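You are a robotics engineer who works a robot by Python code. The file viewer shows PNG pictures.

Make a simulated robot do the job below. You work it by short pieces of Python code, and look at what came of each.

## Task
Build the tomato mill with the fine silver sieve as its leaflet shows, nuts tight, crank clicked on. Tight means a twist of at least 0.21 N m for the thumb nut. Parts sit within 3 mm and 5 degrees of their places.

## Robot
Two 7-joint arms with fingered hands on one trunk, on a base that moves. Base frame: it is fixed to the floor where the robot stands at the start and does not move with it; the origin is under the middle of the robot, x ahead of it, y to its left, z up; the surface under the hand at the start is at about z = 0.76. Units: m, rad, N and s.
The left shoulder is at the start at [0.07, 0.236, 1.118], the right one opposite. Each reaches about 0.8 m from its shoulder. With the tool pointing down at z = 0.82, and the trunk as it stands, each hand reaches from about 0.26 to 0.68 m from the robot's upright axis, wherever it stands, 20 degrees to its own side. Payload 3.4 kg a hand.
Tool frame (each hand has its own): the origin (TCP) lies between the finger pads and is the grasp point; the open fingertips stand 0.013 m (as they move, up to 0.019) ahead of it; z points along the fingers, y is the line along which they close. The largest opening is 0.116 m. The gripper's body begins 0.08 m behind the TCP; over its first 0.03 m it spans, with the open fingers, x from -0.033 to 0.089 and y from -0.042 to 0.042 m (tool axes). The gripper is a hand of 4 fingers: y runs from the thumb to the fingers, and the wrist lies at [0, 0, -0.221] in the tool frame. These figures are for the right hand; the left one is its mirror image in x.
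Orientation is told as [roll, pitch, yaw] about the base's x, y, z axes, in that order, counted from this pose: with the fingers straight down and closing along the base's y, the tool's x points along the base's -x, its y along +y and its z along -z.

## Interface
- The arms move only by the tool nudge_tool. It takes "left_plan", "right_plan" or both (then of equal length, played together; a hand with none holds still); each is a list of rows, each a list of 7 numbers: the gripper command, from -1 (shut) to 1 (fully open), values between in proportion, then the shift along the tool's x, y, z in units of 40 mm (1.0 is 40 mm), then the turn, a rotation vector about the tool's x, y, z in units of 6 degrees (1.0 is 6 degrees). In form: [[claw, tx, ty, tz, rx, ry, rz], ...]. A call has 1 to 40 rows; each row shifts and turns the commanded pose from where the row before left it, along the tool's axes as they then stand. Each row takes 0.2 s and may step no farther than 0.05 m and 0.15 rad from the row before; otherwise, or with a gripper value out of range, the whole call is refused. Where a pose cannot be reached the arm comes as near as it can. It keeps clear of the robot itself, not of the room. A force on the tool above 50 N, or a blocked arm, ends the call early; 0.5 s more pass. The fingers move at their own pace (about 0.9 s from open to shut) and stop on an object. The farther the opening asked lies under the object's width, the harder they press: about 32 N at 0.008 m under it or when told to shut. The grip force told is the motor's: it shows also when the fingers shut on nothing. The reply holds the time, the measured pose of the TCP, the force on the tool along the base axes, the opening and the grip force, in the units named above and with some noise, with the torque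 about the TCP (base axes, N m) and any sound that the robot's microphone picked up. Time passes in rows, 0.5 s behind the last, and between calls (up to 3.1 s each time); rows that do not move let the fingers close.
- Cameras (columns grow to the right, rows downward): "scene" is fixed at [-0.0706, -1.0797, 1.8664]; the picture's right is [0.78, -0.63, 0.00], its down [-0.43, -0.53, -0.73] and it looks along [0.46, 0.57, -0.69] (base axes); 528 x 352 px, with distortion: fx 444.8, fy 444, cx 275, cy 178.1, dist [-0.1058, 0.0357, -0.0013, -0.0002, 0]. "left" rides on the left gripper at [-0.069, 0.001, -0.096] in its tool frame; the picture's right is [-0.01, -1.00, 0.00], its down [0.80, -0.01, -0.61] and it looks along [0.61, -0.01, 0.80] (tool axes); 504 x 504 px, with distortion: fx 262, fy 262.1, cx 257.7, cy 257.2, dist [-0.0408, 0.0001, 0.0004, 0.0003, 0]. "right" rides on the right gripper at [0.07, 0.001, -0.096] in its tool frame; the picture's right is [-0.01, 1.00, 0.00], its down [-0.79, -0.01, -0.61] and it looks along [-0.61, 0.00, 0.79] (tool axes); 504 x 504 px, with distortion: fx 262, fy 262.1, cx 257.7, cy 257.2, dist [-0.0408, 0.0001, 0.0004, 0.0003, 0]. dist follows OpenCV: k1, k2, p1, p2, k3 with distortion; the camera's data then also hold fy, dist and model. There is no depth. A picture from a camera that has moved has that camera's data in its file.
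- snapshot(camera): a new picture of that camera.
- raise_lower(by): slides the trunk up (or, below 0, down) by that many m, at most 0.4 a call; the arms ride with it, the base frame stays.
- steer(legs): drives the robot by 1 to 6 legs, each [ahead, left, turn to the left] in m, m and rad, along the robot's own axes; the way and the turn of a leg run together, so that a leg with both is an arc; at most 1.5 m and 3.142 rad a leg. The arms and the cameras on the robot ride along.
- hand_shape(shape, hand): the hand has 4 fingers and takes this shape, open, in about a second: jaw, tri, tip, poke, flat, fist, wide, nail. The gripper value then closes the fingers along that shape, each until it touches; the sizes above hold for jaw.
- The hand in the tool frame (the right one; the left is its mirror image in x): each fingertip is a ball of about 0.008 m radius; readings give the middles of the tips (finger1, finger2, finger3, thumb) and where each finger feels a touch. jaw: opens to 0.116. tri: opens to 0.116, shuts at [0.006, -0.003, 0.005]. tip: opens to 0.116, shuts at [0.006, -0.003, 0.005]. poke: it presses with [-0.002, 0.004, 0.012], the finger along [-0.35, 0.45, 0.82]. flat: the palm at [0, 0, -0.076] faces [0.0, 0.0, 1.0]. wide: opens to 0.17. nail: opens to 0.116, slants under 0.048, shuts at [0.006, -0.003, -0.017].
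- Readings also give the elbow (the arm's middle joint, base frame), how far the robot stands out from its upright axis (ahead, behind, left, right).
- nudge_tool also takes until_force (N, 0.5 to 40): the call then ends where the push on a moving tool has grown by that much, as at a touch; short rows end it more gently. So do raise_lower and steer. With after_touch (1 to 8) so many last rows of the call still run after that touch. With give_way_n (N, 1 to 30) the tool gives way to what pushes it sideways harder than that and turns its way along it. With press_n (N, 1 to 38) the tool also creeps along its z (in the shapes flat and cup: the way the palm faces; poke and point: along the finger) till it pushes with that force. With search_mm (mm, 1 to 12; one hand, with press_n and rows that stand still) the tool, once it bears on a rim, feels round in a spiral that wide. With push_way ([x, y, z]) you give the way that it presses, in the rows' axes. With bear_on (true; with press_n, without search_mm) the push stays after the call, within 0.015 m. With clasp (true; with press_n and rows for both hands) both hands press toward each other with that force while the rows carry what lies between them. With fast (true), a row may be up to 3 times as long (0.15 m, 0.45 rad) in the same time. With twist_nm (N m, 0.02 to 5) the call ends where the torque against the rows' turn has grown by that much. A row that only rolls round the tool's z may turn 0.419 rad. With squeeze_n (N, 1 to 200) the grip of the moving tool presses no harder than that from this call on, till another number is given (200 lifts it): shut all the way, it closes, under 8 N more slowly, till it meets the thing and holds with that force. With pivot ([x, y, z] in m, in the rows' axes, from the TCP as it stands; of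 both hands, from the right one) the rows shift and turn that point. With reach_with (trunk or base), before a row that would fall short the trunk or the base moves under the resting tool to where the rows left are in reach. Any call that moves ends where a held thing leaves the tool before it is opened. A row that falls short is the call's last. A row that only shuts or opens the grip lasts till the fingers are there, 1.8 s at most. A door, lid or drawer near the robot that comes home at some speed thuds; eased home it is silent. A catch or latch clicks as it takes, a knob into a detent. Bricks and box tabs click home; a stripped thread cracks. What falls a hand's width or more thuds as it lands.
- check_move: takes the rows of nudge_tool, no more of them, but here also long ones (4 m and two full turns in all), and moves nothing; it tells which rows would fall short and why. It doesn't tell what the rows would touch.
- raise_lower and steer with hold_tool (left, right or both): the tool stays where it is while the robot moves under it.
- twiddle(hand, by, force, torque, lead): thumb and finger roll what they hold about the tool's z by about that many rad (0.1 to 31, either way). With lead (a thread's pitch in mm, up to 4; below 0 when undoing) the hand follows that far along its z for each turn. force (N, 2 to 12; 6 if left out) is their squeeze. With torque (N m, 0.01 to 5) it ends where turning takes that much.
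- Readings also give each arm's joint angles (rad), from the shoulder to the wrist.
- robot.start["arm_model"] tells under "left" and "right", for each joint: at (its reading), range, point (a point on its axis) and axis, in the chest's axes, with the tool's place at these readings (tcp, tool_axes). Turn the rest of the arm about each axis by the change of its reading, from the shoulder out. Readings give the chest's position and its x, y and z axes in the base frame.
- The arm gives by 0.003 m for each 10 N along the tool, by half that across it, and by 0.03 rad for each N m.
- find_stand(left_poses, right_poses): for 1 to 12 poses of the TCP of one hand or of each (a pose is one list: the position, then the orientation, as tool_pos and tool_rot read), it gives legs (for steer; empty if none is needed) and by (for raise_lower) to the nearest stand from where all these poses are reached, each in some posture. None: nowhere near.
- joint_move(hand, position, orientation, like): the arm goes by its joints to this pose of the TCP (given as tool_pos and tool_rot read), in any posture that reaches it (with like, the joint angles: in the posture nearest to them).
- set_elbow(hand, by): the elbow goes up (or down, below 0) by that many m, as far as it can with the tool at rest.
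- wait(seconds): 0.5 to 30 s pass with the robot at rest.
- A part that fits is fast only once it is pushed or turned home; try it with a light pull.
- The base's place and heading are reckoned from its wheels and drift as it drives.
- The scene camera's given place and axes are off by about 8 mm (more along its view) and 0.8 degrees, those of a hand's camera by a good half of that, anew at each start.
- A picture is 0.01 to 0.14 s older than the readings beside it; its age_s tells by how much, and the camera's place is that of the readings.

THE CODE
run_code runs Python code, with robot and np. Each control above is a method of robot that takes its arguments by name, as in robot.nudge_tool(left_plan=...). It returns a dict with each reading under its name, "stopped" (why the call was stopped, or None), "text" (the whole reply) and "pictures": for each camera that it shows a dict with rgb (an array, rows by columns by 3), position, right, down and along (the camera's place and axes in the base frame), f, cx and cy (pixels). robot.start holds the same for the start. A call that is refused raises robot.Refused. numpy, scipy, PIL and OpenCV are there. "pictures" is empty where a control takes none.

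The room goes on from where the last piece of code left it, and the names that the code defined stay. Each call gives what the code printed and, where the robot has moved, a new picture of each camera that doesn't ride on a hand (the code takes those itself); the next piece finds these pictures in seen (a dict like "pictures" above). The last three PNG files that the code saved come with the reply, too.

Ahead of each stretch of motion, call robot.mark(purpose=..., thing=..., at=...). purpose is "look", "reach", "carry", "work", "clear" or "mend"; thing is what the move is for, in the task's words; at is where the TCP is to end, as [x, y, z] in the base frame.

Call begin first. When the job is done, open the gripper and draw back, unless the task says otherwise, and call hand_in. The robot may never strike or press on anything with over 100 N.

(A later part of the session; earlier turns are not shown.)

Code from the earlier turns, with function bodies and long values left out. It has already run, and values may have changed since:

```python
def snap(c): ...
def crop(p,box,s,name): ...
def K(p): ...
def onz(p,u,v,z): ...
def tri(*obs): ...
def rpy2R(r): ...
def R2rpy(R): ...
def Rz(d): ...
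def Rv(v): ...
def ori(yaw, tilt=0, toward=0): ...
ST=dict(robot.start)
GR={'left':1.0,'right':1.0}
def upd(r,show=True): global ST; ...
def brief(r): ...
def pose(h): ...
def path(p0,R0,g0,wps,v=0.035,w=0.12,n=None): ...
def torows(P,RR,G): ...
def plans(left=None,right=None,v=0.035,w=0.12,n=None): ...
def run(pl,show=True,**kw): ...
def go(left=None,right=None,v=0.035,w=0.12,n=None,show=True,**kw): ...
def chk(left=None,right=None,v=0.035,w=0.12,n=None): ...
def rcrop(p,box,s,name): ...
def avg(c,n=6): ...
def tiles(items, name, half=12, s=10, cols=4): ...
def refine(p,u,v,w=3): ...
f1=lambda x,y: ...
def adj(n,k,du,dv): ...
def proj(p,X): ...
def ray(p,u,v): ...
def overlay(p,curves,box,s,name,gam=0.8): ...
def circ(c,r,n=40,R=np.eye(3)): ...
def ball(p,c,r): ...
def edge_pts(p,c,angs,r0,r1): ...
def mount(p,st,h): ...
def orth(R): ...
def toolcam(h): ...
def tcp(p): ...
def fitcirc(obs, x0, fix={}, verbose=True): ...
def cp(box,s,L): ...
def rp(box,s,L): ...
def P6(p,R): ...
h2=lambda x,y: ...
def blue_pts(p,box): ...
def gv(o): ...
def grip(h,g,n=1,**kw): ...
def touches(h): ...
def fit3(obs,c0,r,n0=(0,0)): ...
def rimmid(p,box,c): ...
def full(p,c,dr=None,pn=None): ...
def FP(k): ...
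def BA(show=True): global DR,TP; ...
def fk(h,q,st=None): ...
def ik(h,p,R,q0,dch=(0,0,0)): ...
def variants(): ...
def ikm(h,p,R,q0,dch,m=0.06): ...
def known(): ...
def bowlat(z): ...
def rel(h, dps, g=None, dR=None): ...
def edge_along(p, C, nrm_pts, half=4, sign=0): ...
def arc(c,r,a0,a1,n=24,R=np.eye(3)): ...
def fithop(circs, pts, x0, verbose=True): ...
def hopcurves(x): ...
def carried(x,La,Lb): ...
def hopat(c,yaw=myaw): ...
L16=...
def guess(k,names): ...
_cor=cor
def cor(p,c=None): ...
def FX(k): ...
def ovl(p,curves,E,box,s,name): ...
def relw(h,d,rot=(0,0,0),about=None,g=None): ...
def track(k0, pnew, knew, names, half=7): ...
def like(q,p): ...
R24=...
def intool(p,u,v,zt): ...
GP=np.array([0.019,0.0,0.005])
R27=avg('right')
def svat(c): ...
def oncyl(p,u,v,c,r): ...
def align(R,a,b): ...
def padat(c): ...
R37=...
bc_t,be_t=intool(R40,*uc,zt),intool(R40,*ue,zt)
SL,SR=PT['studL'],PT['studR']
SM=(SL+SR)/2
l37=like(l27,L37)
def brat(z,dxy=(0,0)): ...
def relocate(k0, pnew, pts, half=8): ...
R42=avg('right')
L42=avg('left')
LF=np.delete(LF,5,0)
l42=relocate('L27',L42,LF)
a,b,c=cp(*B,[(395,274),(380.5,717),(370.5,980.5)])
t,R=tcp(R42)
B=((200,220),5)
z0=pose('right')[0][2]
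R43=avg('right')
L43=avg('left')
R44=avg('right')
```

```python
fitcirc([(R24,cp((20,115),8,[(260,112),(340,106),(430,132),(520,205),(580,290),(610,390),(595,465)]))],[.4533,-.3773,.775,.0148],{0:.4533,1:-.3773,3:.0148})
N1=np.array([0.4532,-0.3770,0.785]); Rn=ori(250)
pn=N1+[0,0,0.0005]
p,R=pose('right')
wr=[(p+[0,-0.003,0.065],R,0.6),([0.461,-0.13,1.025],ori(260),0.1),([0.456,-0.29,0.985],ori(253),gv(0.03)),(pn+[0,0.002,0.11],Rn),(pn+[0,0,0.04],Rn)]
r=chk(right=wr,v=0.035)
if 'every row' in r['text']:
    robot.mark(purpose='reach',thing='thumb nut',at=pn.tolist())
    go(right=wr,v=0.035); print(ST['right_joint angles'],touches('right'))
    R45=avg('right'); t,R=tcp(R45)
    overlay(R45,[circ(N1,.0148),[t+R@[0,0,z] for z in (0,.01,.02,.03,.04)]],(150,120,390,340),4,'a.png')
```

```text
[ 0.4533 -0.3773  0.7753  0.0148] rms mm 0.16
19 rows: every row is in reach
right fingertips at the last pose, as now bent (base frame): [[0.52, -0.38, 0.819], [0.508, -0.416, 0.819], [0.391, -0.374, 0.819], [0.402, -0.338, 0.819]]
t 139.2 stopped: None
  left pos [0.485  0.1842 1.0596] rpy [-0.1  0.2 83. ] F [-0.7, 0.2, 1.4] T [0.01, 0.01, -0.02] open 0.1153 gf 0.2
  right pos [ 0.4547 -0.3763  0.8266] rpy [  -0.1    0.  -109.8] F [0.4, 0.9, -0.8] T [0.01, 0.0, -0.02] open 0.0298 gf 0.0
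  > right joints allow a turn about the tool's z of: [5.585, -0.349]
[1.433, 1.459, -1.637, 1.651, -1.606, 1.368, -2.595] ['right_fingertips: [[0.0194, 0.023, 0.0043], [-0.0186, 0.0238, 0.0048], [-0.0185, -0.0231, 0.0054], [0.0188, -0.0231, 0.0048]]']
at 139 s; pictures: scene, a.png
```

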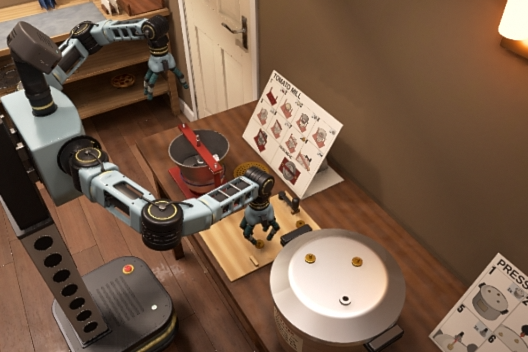

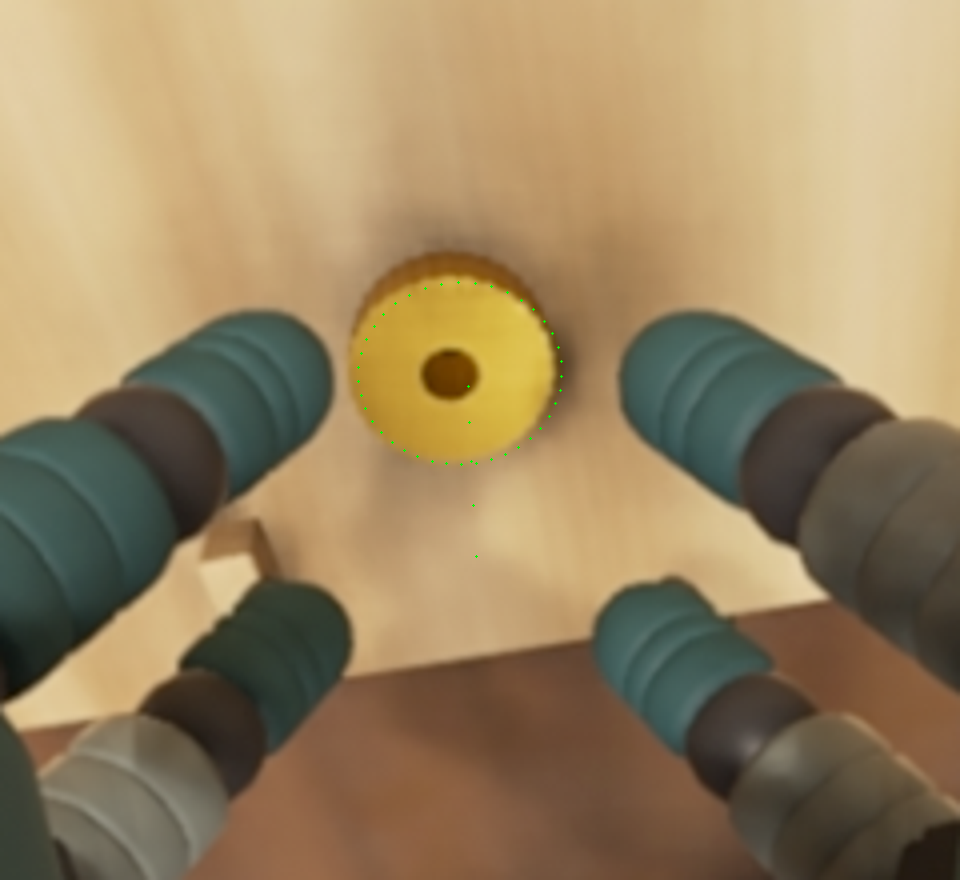

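```python
n_=onz(cor(R45),*cp((150,120),4,[(451,374)])[0],0.785); print(n_,t)
d=np.r_[n_[:2],0.7848]-t
p,R=pose('right')
go(right=[(p+d*[1,1,0.4],R),(p+d,R)],v=0.018,show=False); print(touches('right'))
R46=avg('right')
grip('right',-1,n=3,squeeze_n=14); print(touches('right'))
R47=avg('right'); crop(R46,(190,170,350,330),5,'a.png');crop(R47,(190,170,350,330),5,'b.png')
```

```text
[ 0.4522 -0.3758  0.785 ] [ 0.4543 -0.3776  0.8269]
['right_fingertips: [[0.0194, 0.023, 0.0043], [-0.0186, 0.0238, 0.0048], [-0.0185, -0.0231, 0.0054], [0.0188, -0.0231, 0.0048]]', 'right_touch: [-, -, [-0.0183, -0.0246, 0.0142], -]']
t 141.8 stopped: None
  left pos [0.4848 0.1845 1.0597] rpy [-0.1  0.3 83. ] F [0.0, 0.5, -0.1] T [0.01, 0.02, -0.02] open 0.1153 gf 0.0
  right pos [ 0.4531 -0.3748  0.7841] rpy [  -0.1   -0.1 -109.8] F [-0.9, 0.4, 2.2] T [-0.01, 0.03, -0.02] open 0.0013 gf 7.0
  > right joints allow a turn about the tool's z of: [5.585, -0.349]
['right_fingertips: [[0.0192, 0.012, 0.0052], [-0.0186, 0.0107, 0.0052], [-0.0191, -0.0117, 0.0039], [0.0184, -0.0095, 0.0051]]', 'right_touch: [[0.013, 0.0066, 0.0054], [-0.0145, 0.0092, 0.008], [-0.0158, -0.0092, 0.0111], [0.0121, -0.0063, 0.005]]']
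at 142 s; pictures: scene, a.png, b.png
```

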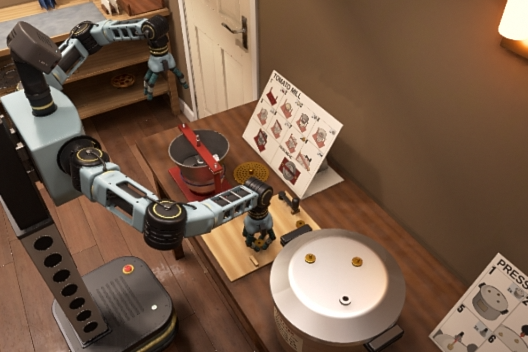

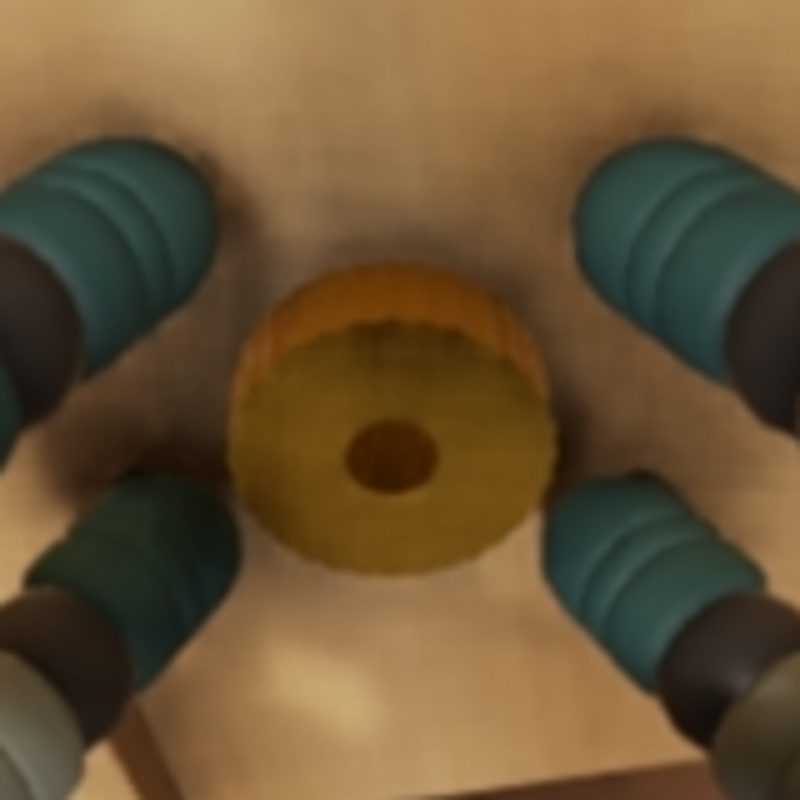

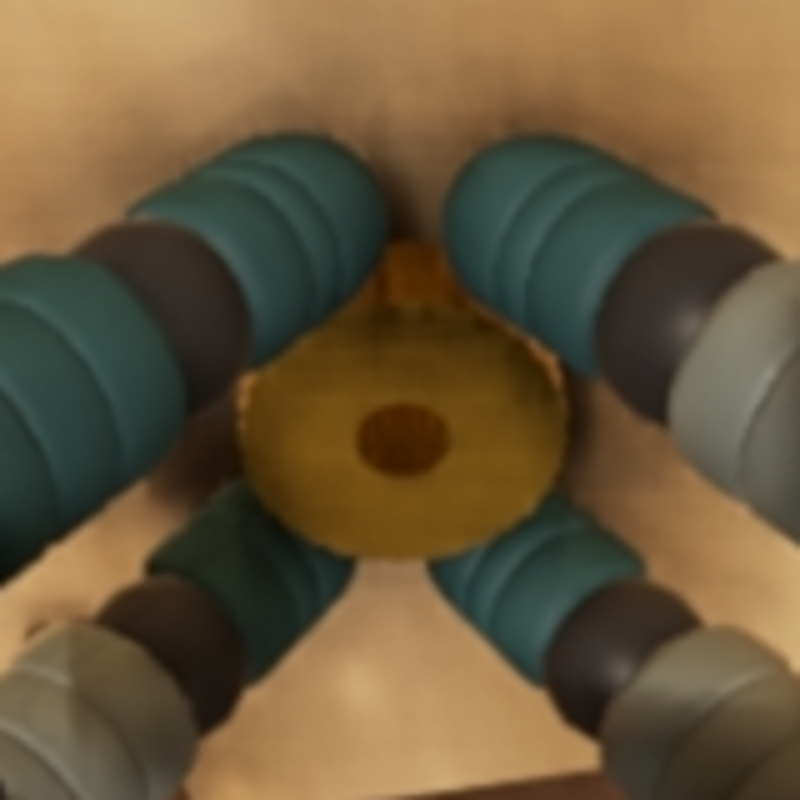

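```python
p,R=pose('right'); Rn=ori(288)
robot.mark(purpose='carry',thing='thumb nut',at=[SR[0],SR[1],0.982])
go(right=[(p+[0,0,0.03],R)],v=0.014); print(touches('right'))
R48=avg('right'); crop(R48,(190,170,350,330),5,'a.png')
wr=[([0.453,-0.33,0.93],ori(255)),([0.451,-0.23,1.02],ori(275)),([SR[0],SR[1],1.016],Rn)]
r=chk(right=wr,v=0.03)
tt=ST['right_touch'] if 'right_touch' in ST else None; print(tt)
```

```text
t 143.3 stopped: None
  left pos [0.485  0.1842 1.0596] rpy [-0.1  0.2 83. ] F [0.6, -0.2, -0.6] T [0.02, -0.01, -0.03] open 0.1153 gf 0.0
  right pos [ 0.4524 -0.3757  0.8124] rpy [  -0.1    0.  -109.8] F [-0.3, -0.1, -0.5] T [-0.02, 0.04, -0.01] open 0.0 gf 13.8
  > right joints allow a turn about the tool's z of: [5.585, -0.349]
['right_fingertips: [[0.0192, 0.0037, 0.0022], [-0.0194, 0.001, 0.0012], [-0.0195, -0.0059, 0.004], [0.0208, -0.0001, 0.002]]', 'right_touch: [-, [-0.0126, -0.0002, 0.0015], [-0.0137, -0.0039, 0.004], -]']
15 rows: every row is in reach
right fingertips at the last pose, as now bent (base frame): [[0.449, -0.144, 1.014], [0.458, -0.181, 1.015], [0.451, -0.183, 1.012], [0.444, -0.143, 1.014]]
[None, [-0.0126, -0.0002, 0.0015], [-0.0137, -0.0039, 0.004], None]
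at 143 s; pictures: scene, a.png
```

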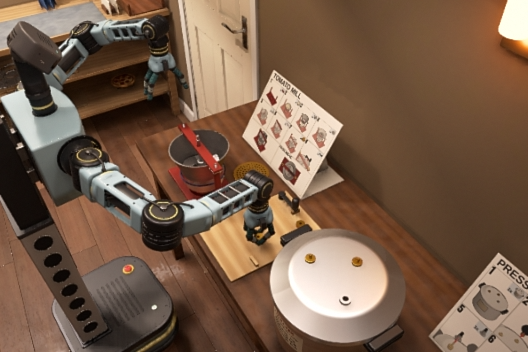

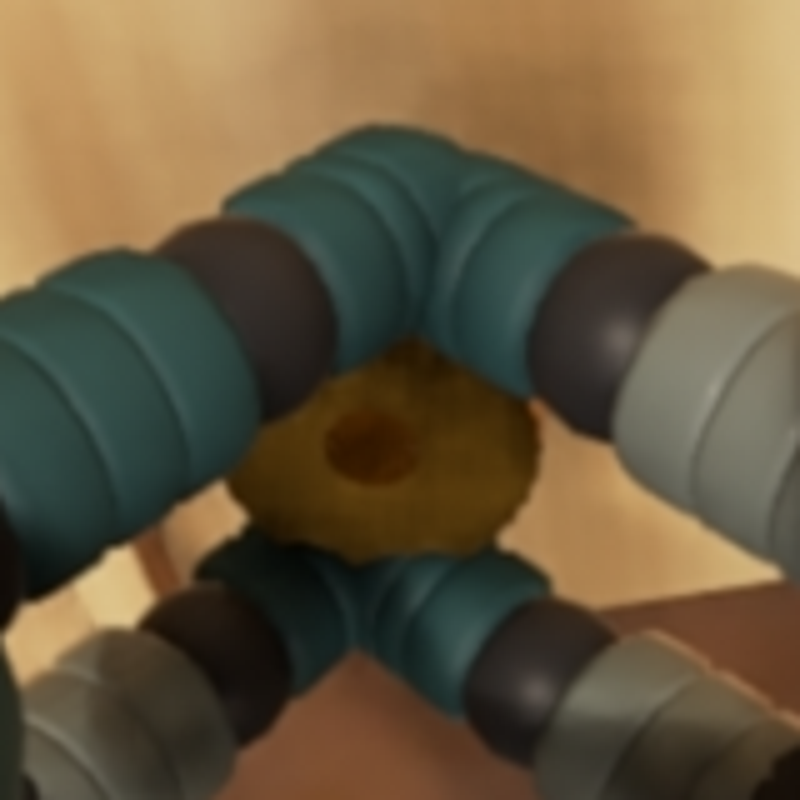

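```python
p,R=pose('right')
robot.mark(purpose='mend',thing='thumb nut',at=[p[0],p[1],0.786])
run(rel('right',[[0,0,-0.006]]*3+[[0,0,-0.003]]*3),until_force=1.5)
R49=avg('right')
run({'right_plan':[[gv(o),0,0,0,0,0,0] for o in (0.008,0.02,0.042)]}); print(touches('right'))
R50=avg('right'); crop(R49,(190,170,350,330),5,'a.png');crop(R50,(190,170,350,330),5,'b.png')
```

```text
t 144.0 stopped: stopped in row 1 (right hand): the force on the tool changed by as much as was asked; the commanded pose now lies on the row's line, as far along as the tool got
  left pos [0.485  0.1842 1.0596] rpy [-0.1  0.2 83. ] F [0.3, 0.5, 0.1] T [0.0, -0.02, -0.01] open 0.1153 gf 0.0
  right pos [ 0.4524 -0.3757  0.8123] rpy [  -0.1    0.  -109.8] F [1.2, 0.2, -0.3] T [0.05, -0.01, -0.02] open 0.0 gf 14.1
  > right joints allow a turn about the tool's z of: [5.585, -0.349]
  > stopped in row 1 (right hand): the force on the tool changed by as much as was asked; the commanded pose now lies on the row's line, as far along as the tool got
t 146.3 stopped: None
  left pos [0.485  0.1842 1.0596] rpy [-0.1  0.2 83. ] F [0.6, -0.7, 0.6] T [-0.02, 0.03, 0.01] open 0.1153 gf 0.0
  right pos [ 0.4524 -0.3757  0.8122] rpy [  -0.1    0.  -109.8] F [-0.1, 0.1, -0.2] T [0.01, 0.02, 0.03] open 0.028 gf 5.9
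  > right joints allow a turn about the tool's z of: [5.585, -0.349]
['right_fingertips: [[0.0185, 0.0052, -0.0016], [-0.0184, 0.0062, -0.0011], [-0.0194, -0.008, -0.0009], [0.0189, -0.0204, 0.0024]]', 'right_touch: [[0.0124, 0.0009, -0.0023], -, [-0.0141, -0.0081, -0.0016], [0.0143, -0.0168, 0.0007]]']
at 146 s; pictures: scene, a.png, b.png
```

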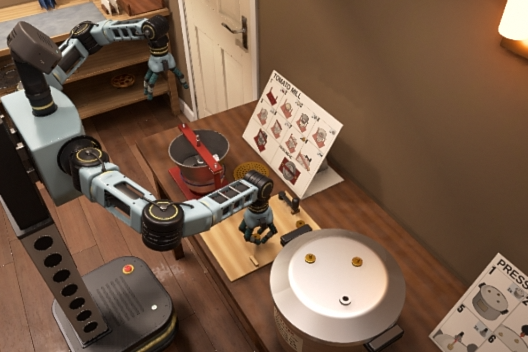

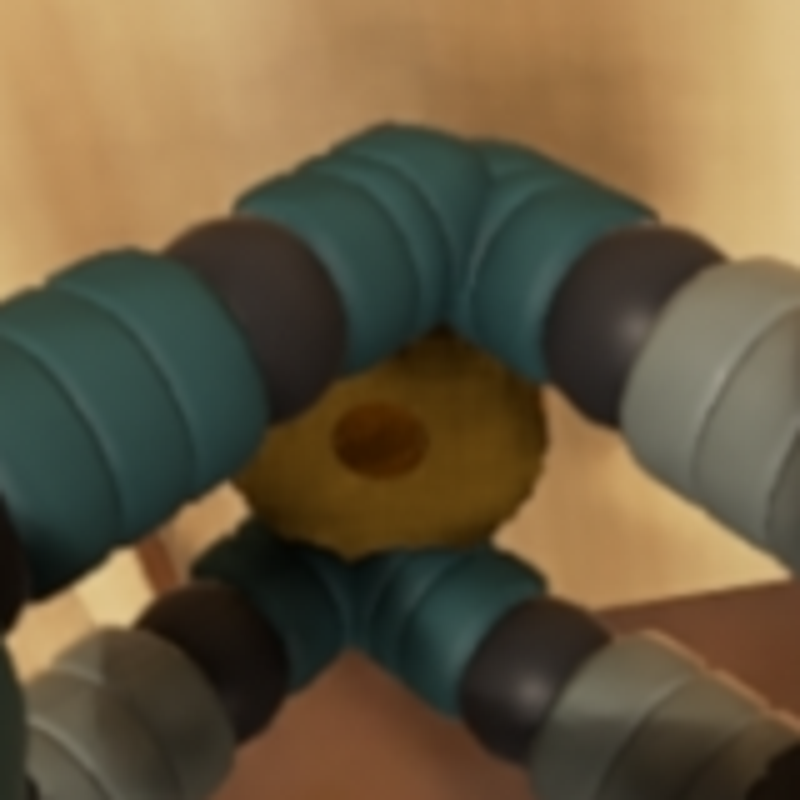

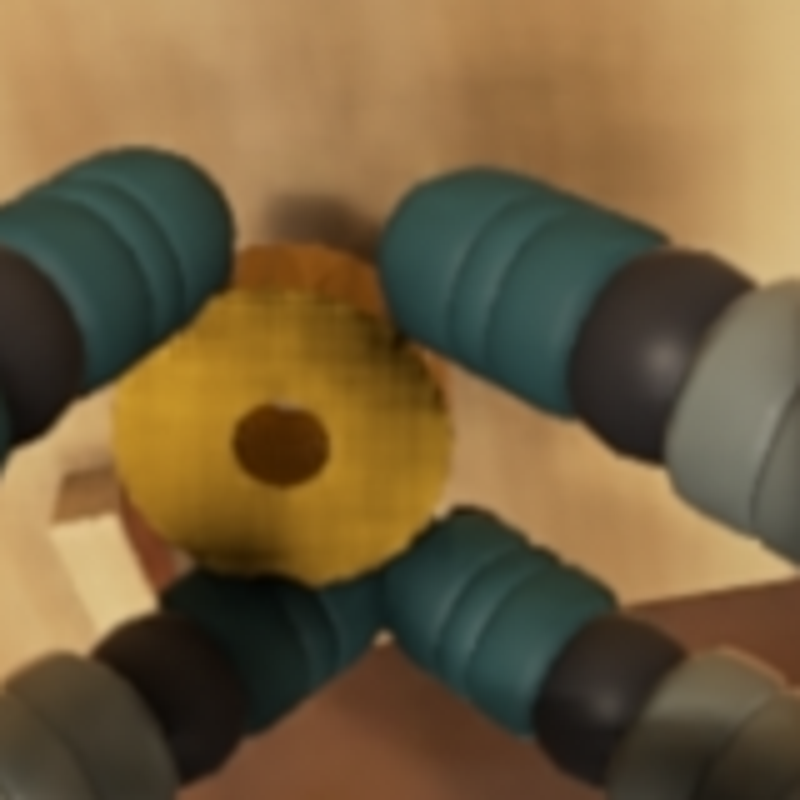

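```python
R51=avg('right',2); crop(R51,(150,130,390,340),4,'a.png')
```

```text
at 146 s; pictures: a.png
```

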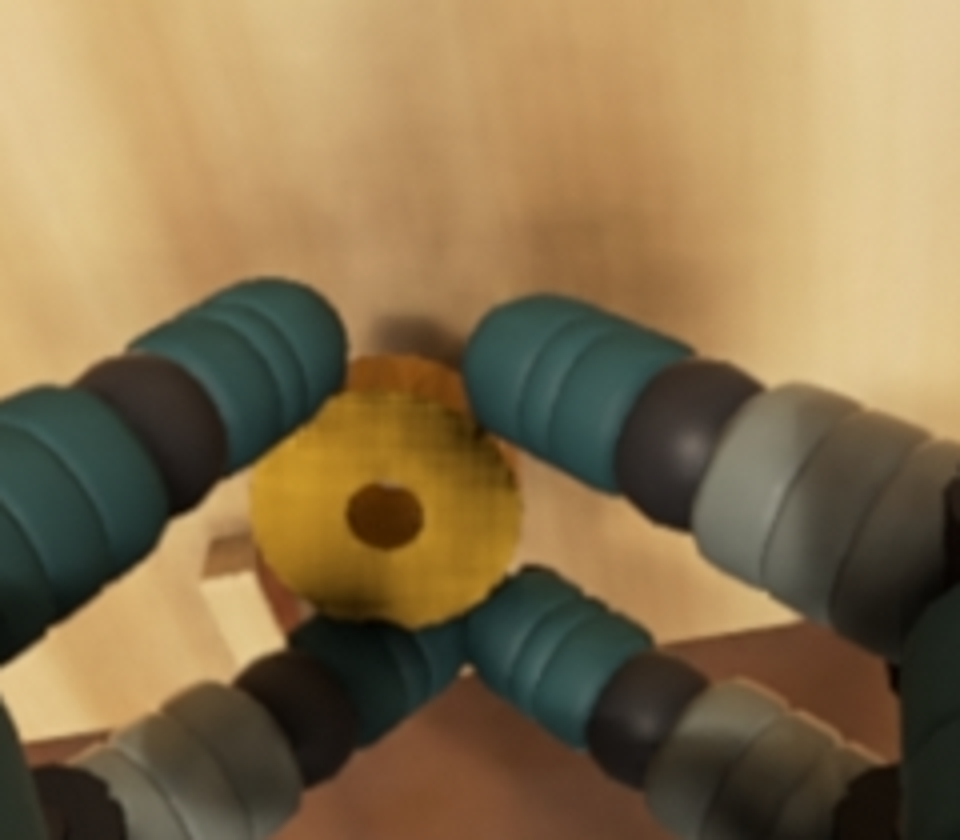

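```python
run(rel('right',[[0,0,-0.008],[0,0,-0.009],[0,0,-0.006],[0,0,-0.0035],[0,0,-0.0015]])); print(touches('right'))
R52=avg('right',2); crop(R52,(150,130,390,340),4,'a.png')
```

```text
t 147.7 stopped: None
  left pos [0.4848 0.1844 1.0597] rpy [-0.1  0.3 83. ] F [0.6, 0.1, 0.4] T [0.0, -0.03, 0.01] open 0.1153 gf 0.1
  right pos [ 0.4528 -0.3742  0.7834] rpy [  -0.1    0.  -109.8] F [-0.5, -0.6, 0.5] T [0.03, 0.0, 0.0] open 0.0268 gf 0.6
  > right joints allow a turn about the tool's z of: [5.585, -0.349]
['right_fingertips: [[0.0186, 0.0153, 0.0039], [-0.0186, 0.0147, 0.0038], [-0.0188, -0.0175, 0.0027], [0.0195, -0.026, 0.0051]]', 'right_touch: [-, -, [-0.0126, -0.0178, 0.0025], [0.0134, -0.023, 0.0054]]']
at 148 s; pictures: scene, a.png
```

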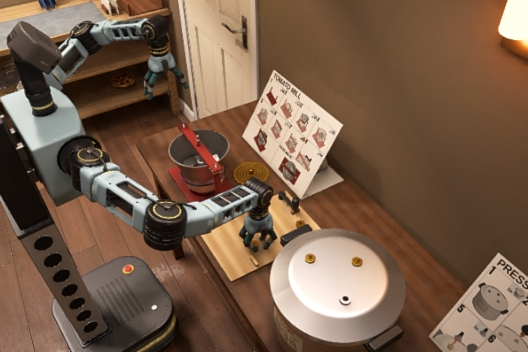

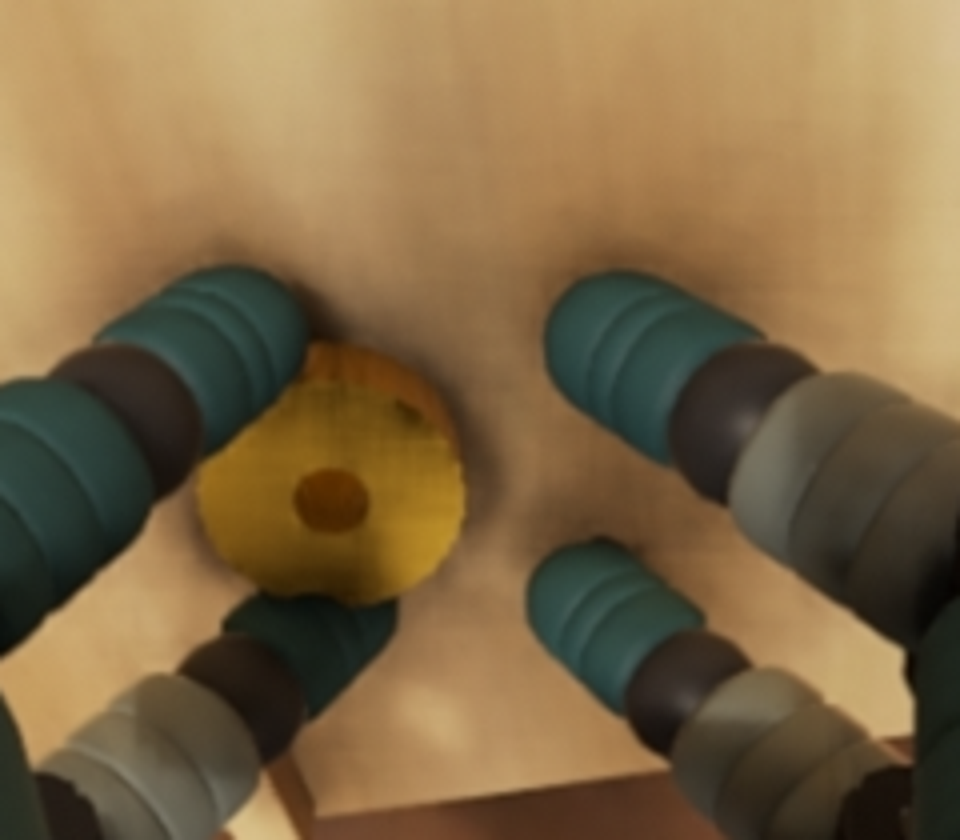

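```python
run({'right_plan':[[gv(0.07),0,0,0,0,0,0]]*3},squeeze_n=200); print(touches('right'))
R53=avg('right',2); crop(R53,(110,130,390,340),3.5,'a.png')
```

```text
t 149.6 stopped: None
  left pos [0.4849 0.1843 1.0597] rpy [-0.1  0.3 83. ] F [-0.3, 0.5, 0.1] T [-0.03, 0.0, -0.01] open 0.1153 gf 0.0
  right pos [ 0.4531 -0.3743  0.7833] rpy [  -0.1    0.  -109.8] F [1.1, -0.1, 0.5] T [-0.01, -0.01, -0.04] open 0.0562 gf 2.1
  > right joints allow a turn about the tool's z of: [5.585, -0.349]
['right_fingertips: [[0.0184, 0.0336, 0.004], [-0.0184, 0.0332, 0.0033], [-0.0187, -0.0339, 0.0045], [0.0193, -0.0379, 0.0053]]', 'right_touch: [-, -, [-0.0128, -0.0328, 0.0041], [0.0136, -0.0364, 0.0036]]']
at 150 s; pictures: scene, a.png
```

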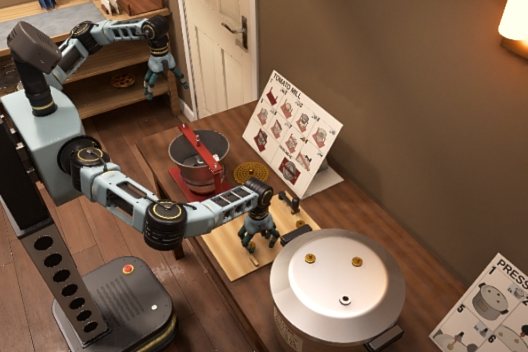

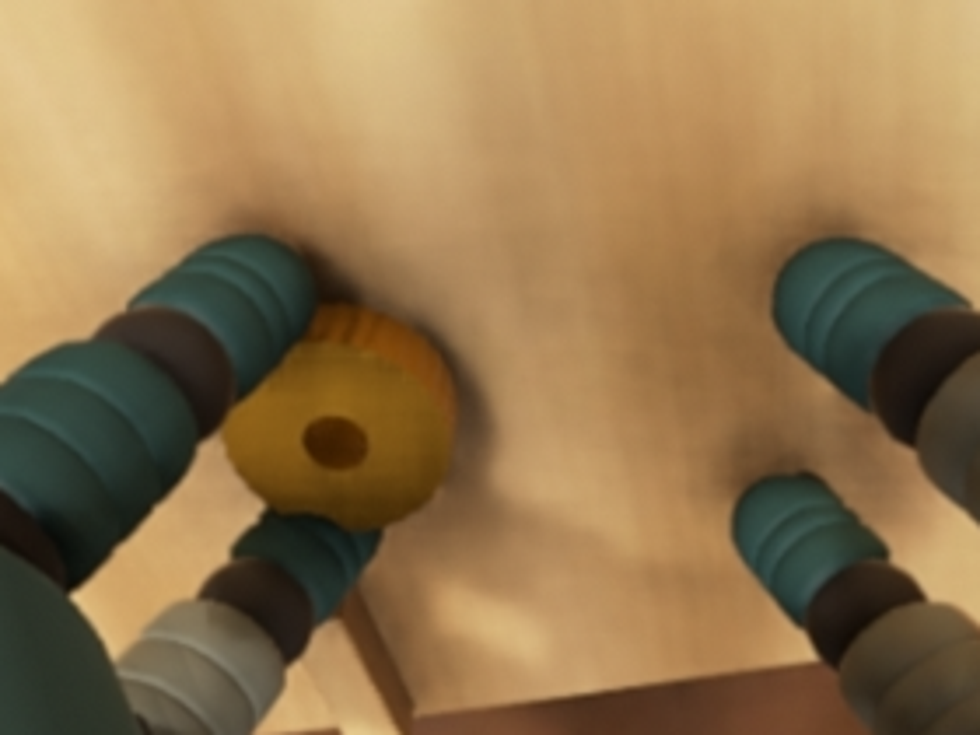

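```python
B=((150,120),4)
print([onz(cor(R45),*uv,0.782) for uv in cp(*B,[(200,562),(257,554)])])
u_=np.array([np.cos(np.radians(82.8)),np.sin(np.radians(82.8)),0])
BE=np.array([0.4152,-0.3982,0.782])
Rk=ori(-7.2); st_=BE+u_*(0.0148+0.008+0.039); st_[2]=0.803
p,R=pose('right')
wr=[(p+[0,0.002,0.025],ori(243)),([0.44,-0.355,0.815],ori(120)),(st_,Rk)]
r=chk(right=wr,v=0.02,w=0.145,n=39)
if 'every row' in r['text']:
    robot.mark(purpose='mend',thing='thumb nut',at=st_.tolist())
    go(right=wr,n=39); print(touches('right'))
    R54=avg('right',3); overlay(R54,[[BE]],(40,100,400,400),3,'a.png')
```

```text
[array([ 0.4   , -0.3964,  0.782 ]), array([ 0.4099, -0.3981,  0.782 ])]
39 rows: every row is in reach
right fingertips at the last pose, as now bent (base frame): [[0.409, -0.301, 0.8], [0.447, -0.305, 0.8], [0.438, -0.372, 0.799], [0.4, -0.373, 0.799]]
t 157.9 stopped: None
  left pos [0.485  0.1842 1.0596] rpy [-0.1  0.2 83. ] F [-0.4, -0.9, -0.9] T [0.01, 0.0, 0.02] open 0.1153 gf 0.0
  right pos [ 0.4228 -0.3366  0.8042] rpy [ 0.1 -0.1 -6.8] F [0.2, 0.6, 0.4] T [-0.03, 0.01, -0.01] open 0.0679 gf 1.0
  > right joints allow a turn about the tool's z of: [0.873, -5.061]
['right_fingertips: [[0.0185, 0.0406, 0.0047], [-0.0191, 0.041, 0.0052], [-0.0188, -0.0409, 0.005], [0.0192, -0.042, 0.0049]]', 'right_touch: [-, -, [-0.0131, -0.0401, 0.0052], [0.0129, -0.0414, 0.0051]]']
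at 158 s; pictures: scene, a.png
```

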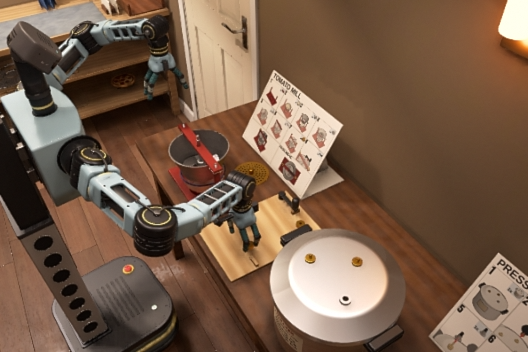

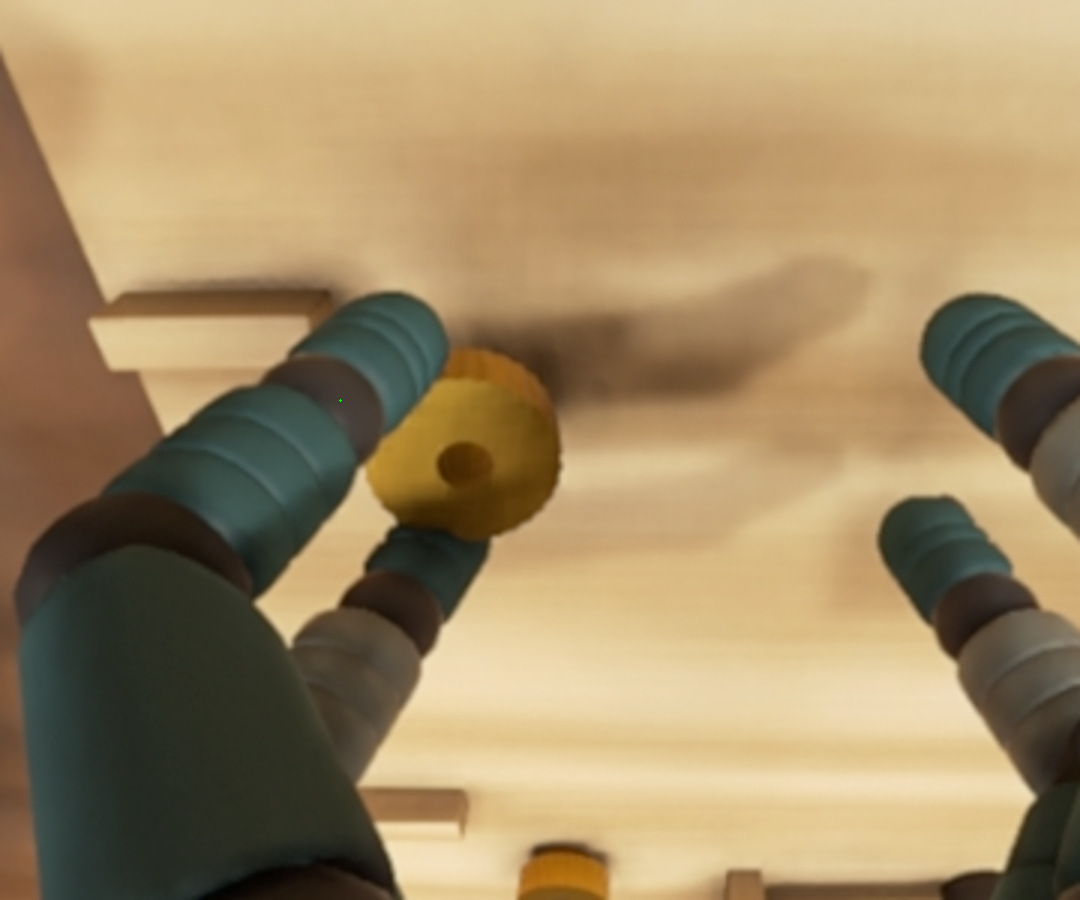

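```python
B=((40,100),3); t,R=tcp(R54)
cs_=[onz(cor(R54),*uv,0.782) for uv in cp(*B,[(88,318),(309,315),(108,370)])]; print(cs_)
BE=cs_[1]+(cs_[2]-cs_[0])/2
n_t=intool(R54,*cp(*B,[(465,463)])[0],0.0); print(BE,n_t)
tg=BE+u_*(0.0148+0.004)-R@n_t; tg[2]=0.7853
p,Rr=pose('right')
go(right=[(p+(tg-t)*[1,1,0.3],Rr),(p+tg-t,Rr)],v=0.012); print(touches('right'))
R55=avg('right',3); crop(R55,(40,130,300,360),4,'a.png')
```

```text
[array([ 0.3942, -0.4349,  0.782 ]), array([ 0.3986, -0.3974,  0.782 ]), array([ 0.404 , -0.4368,  0.782 ])]
[ 0.4035 -0.3983  0.782 ] [ 0.0027 -0.0334  0.    ]
t 159.4 stopped: None
  left pos [0.4849 0.1843 1.0596] rpy [-0.1  0.2 83. ] F [-0.2, 0.2, -0.5] T [0.0, 0.01, 0.03] open 0.1153 gf 0.1
  right pos [ 0.4132 -0.3465  0.7845] rpy [ 0.1  0.  -6.8] F [0.0, -0.6, 1.0] T [0.01, 0.01, -0.02] open 0.0679 gf 0.3
  > right joints allow a turn about the tool's z of: [0.873, -4.887]
['right_fingertips: [[0.0185, 0.0406, 0.0047], [-0.0191, 0.041, 0.0052], [-0.0188, -0.0409, 0.005], [0.0187, -0.043, 0.0048]]', 'right_touch: [-, -, [-0.0144, -0.0396, 0.0028], [0.0124, -0.0408, 0.0029]]']
at 159 s; pictures: scene, a.png
```

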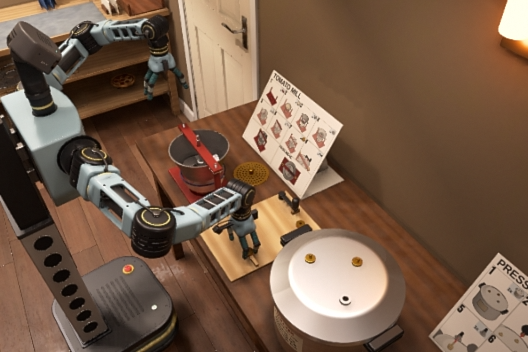

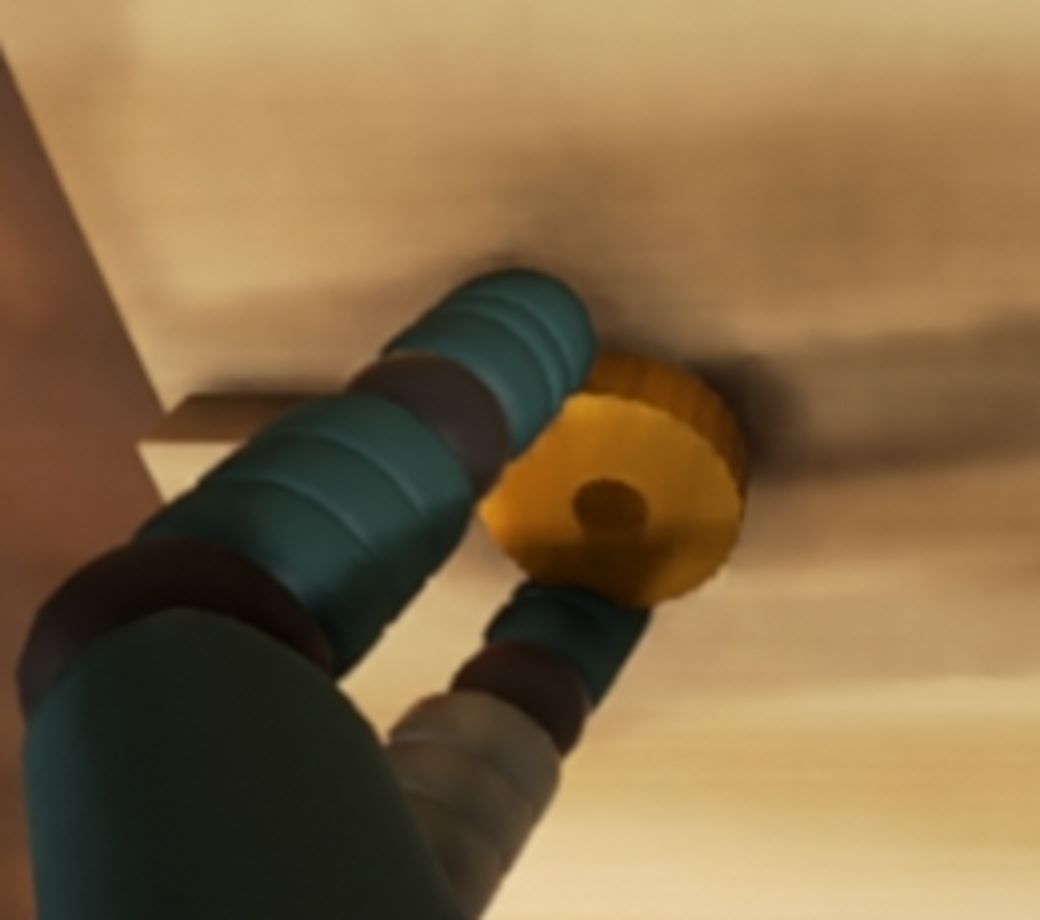

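```python
run(rel('right',[-u_*0.0028]*6),until_force=14); print(touches('right'))
R56=avg('right',3); crop(R56,(40,130,300,360),4,'a.png')
```

```text
t 161.1 stopped: None
  left pos [0.485  0.1842 1.0596] rpy [-0.1  0.2 83. ] F [0.7, -0.4, 0.0] T [-0.02, 0.02, 0.02] open 0.1153 gf 0.1
  right pos [ 0.4123 -0.3623  0.784 ] rpy [ 0.1 -0.1 -6.8] F [0.3, -0.6, -0.8] T [0.0, -0.03, -0.01] open 0.0699 gf 0.0
  > right joints allow a turn about the tool's z of: [1.047, -4.887]
['right_fingertips: [[0.0192, 0.0429, 0.0052], [-0.019, 0.0426, 0.0053], [-0.0188, -0.0435, 0.0044], [0.0187, -0.0435, 0.0054]]']
at 161 s; pictures: scene, a.png
```

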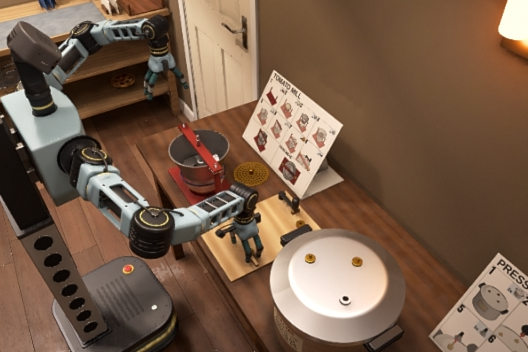

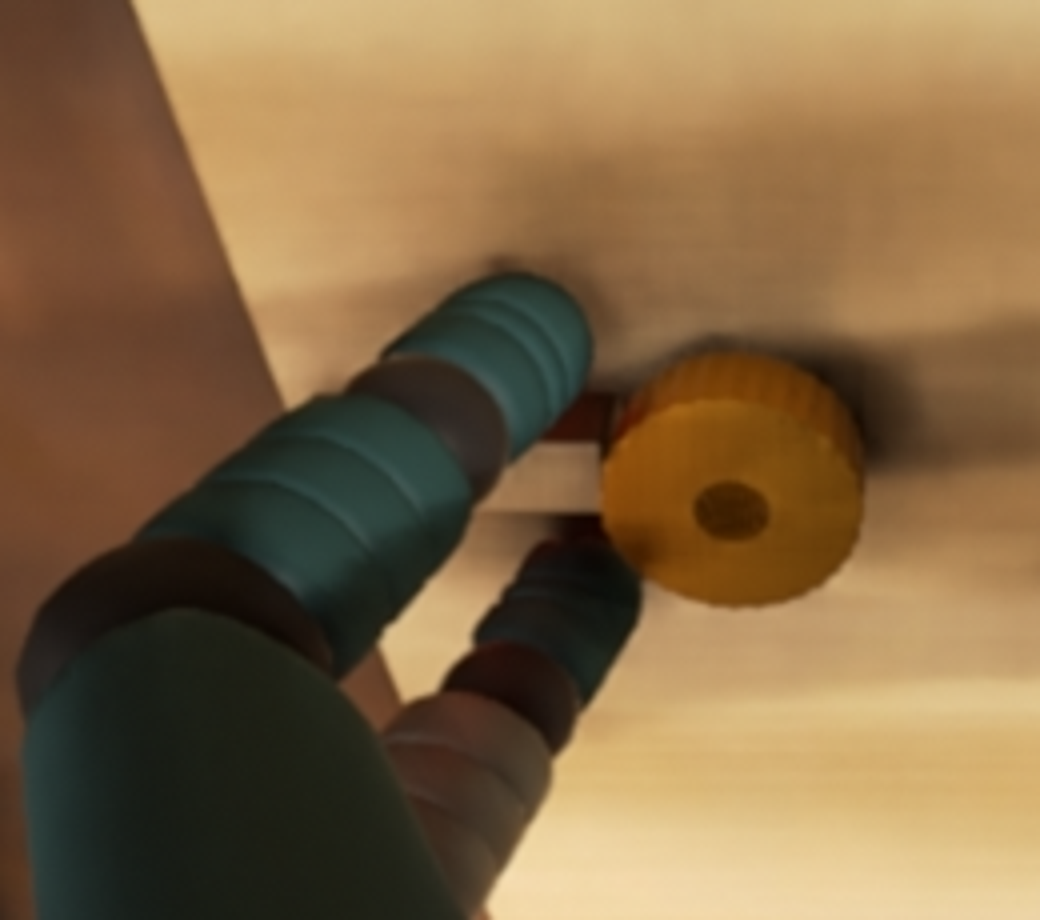

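```python
t,R=tcp(R56); p,Rr=pose('right')
n_=onz(cor(R56),*cp((40,130),4,[(731,510)])[0],0.785); print(n_)
Rn=ori(100); tg=np.r_[n_[:2],0.7812]-Rn@GP+(p-t)
wr=[(p+[0,0,0.026],Rr),(tg+[0,0,0.032],ori(85),gv(0.046)),(tg+[0,0,0.014],Rn)]
robot.mark(purpose='reach',thing='thumb nut',at=tg.tolist())
go(right=wr,v=0.02,w=0.14)
R57=avg('right',3); t,R=tcp(R57)
overlay(R57,[circ(n_,.0148),[t+R@[0.019,0,z] for z in (0,.005,.01,.015)]],(170,110,370,310),5,'a.png')
```

```text
[ 0.4083 -0.3837  0.785 ]
t 165.4 stopped: None
  left pos [0.485  0.1843 1.0596] rpy [-0.1  0.2 83. ] F [0.6, -0.2, 0.2] T [0.02, 0.02, 0.0] open 0.1153 gf 0.0
  right pos [ 0.4047 -0.3661  0.8009] rpy [ 0.2 -0.2 99.5] F [-0.4, 0.3, -0.9] T [-0.01, -0.03, -0.02] open 0.0459 gf 0.0
  > right joints allow a turn about the tool's z of: [2.793, -2.967]
at 165 s; pictures: scene, a.png
```

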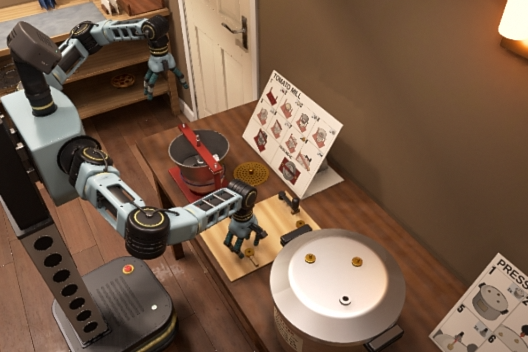

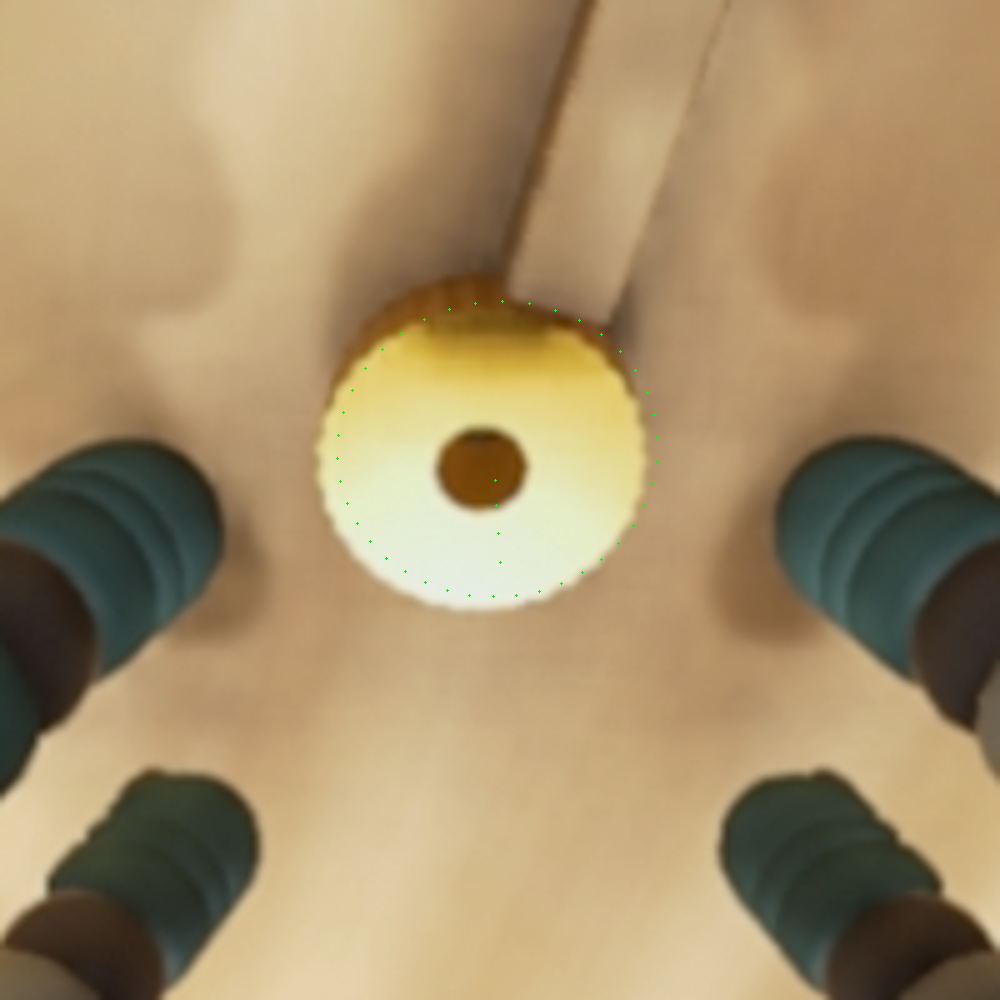

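```python
def tview(p):
    # picture in a frame with z up: (x,y,z)=(x_t,-y_t,-z_t)
    q=_cor(toolcam(p['cam'])); F=np.diag([1.,-1,-1]); r=dict(q)
    for k in ('position','right','down','along'): r[k]=F@q[k]
    r['rgb']=p['rgb']; r['fixed']=True; return r
def nutfit(p,uv,zt,a0,a1,fix,half=4,n=40,sg=0):
    q=tview(p); c=onz(q,*uv,-zt); x=np.r_[c,.015]
    for i in range(3):
        E=edge_along(q,arc(x[:3],x[3],a0,a1,n),arc(x[:3],x[3]+.001,a0,a1,n),half,sg); x=fitcirc([(q,E)],x,fix,verbose=False)
    return np.array([x[0],-x[1],-x[2],x[3]]),E
for p_,uv,zt in ((R46,cp((190,170),5,[(392,456)])[0],-0.001),(R57,cp((170,110),5,[(481,468)])[0],0.014),(R45,cp((150,120),4,[(451,374)])[0],0.042)):
    x_,E=nutfit(p_,uv,zt,85,275,{3:.015}); print(x_,'hole',intool(p_,*uv,x_[2]),'tcp z',tcp(p_)[0][2],'top z',tcp(p_)[0][2]-x_[2])
```

```text
[ 0.     -0.0005 -0.0015  0.015 ] hole [-0.     -0.0003 -0.0015] tcp z 0.7850260108437567 top z 0.7865666637206694
[ 0.019  -0.0012  0.0169  0.015 ] hole [ 0.0193 -0.0013  0.0169] tcp z 0.8024929725446817 top z 0.7855830305550319
[ 0.0069 -0.0032  0.0329  0.015 ] hole [ 0.0058 -0.0026  0.0329] tcp z 0.8269061000482354 top z 0.7940260035338768
at 165 s; pictures: none, as the robot has not moved
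```

```python
def tmove(h,d,n=4,g=None,**kw):
    w=np.sin(np.linspace(0,np.pi,n+2)[1:-1])**0.7; w/=w.sum(); g=GR[h] if g is None else g
    return run({h+'_plan':[[g]+[float(x) for x in np.array(d)*k/0.04]+[0,0,0] for k in w]},**kw)
tmove('right',[0.0002,-0.0012,0.0157],g=gv(0.04),show=False)
R58=avg('right',3); x_,E=nutfit(R58,(268,219),0.001,85,275,{3:.015}); print(x_,touches('right'))
if np.hypot(x_[0]-.019,x_[1])<0.002:
    robot.mark(purpose='reach',thing='thumb nut',at=pose('right')[0].tolist())
    upd(robot.twiddle(hand='right',by=0.3,force=4)); print(touches('right'))
R59=avg('right',3); crop(R58,(170,130,370,330),5,'a.png');crop(R59,(170,130,370,330),5,'b.png')
```

```text
[ 0.0193 -0.0004  0.0007  0.015 ] ['right_fingertips: [[0.0184, 0.0281, 0.0053], [-0.0197, 0.0288, 0.0051], [-0.019, -0.0285, 0.0039], [0.0177, -0.0282, 0.0035]]']
t 172.8 stopped: None
  left pos [0.485  0.1843 1.0596] rpy [-0.1  0.2 83. ] F [-0.9, 0.5, 0.3] T [-0.05, -0.01, 0.02] open 0.1153 gf 0.1
  right pos [ 0.4053 -0.3649  0.7854] rpy [-0.1 -0.1 82.4] F [0.1, 0.0, -0.4] T [0.07, -0.01, 0.02] open 0.0266 gf 0.0
  > fingers rolled: 0.297
  > strokes: 1
['right_fingertips: [[0.0188, 0.022, 0.005], [-0.0187, 0.0212, 0.005], [-0.0189, -0.0209, 0.0051], [0.0176, -0.0223, 0.0052]]', 'right_touch: [-, -, -, [0.0173, -0.0128, 0.0056]]']
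at 173 s; pictures: scene, a.png, b.png
```

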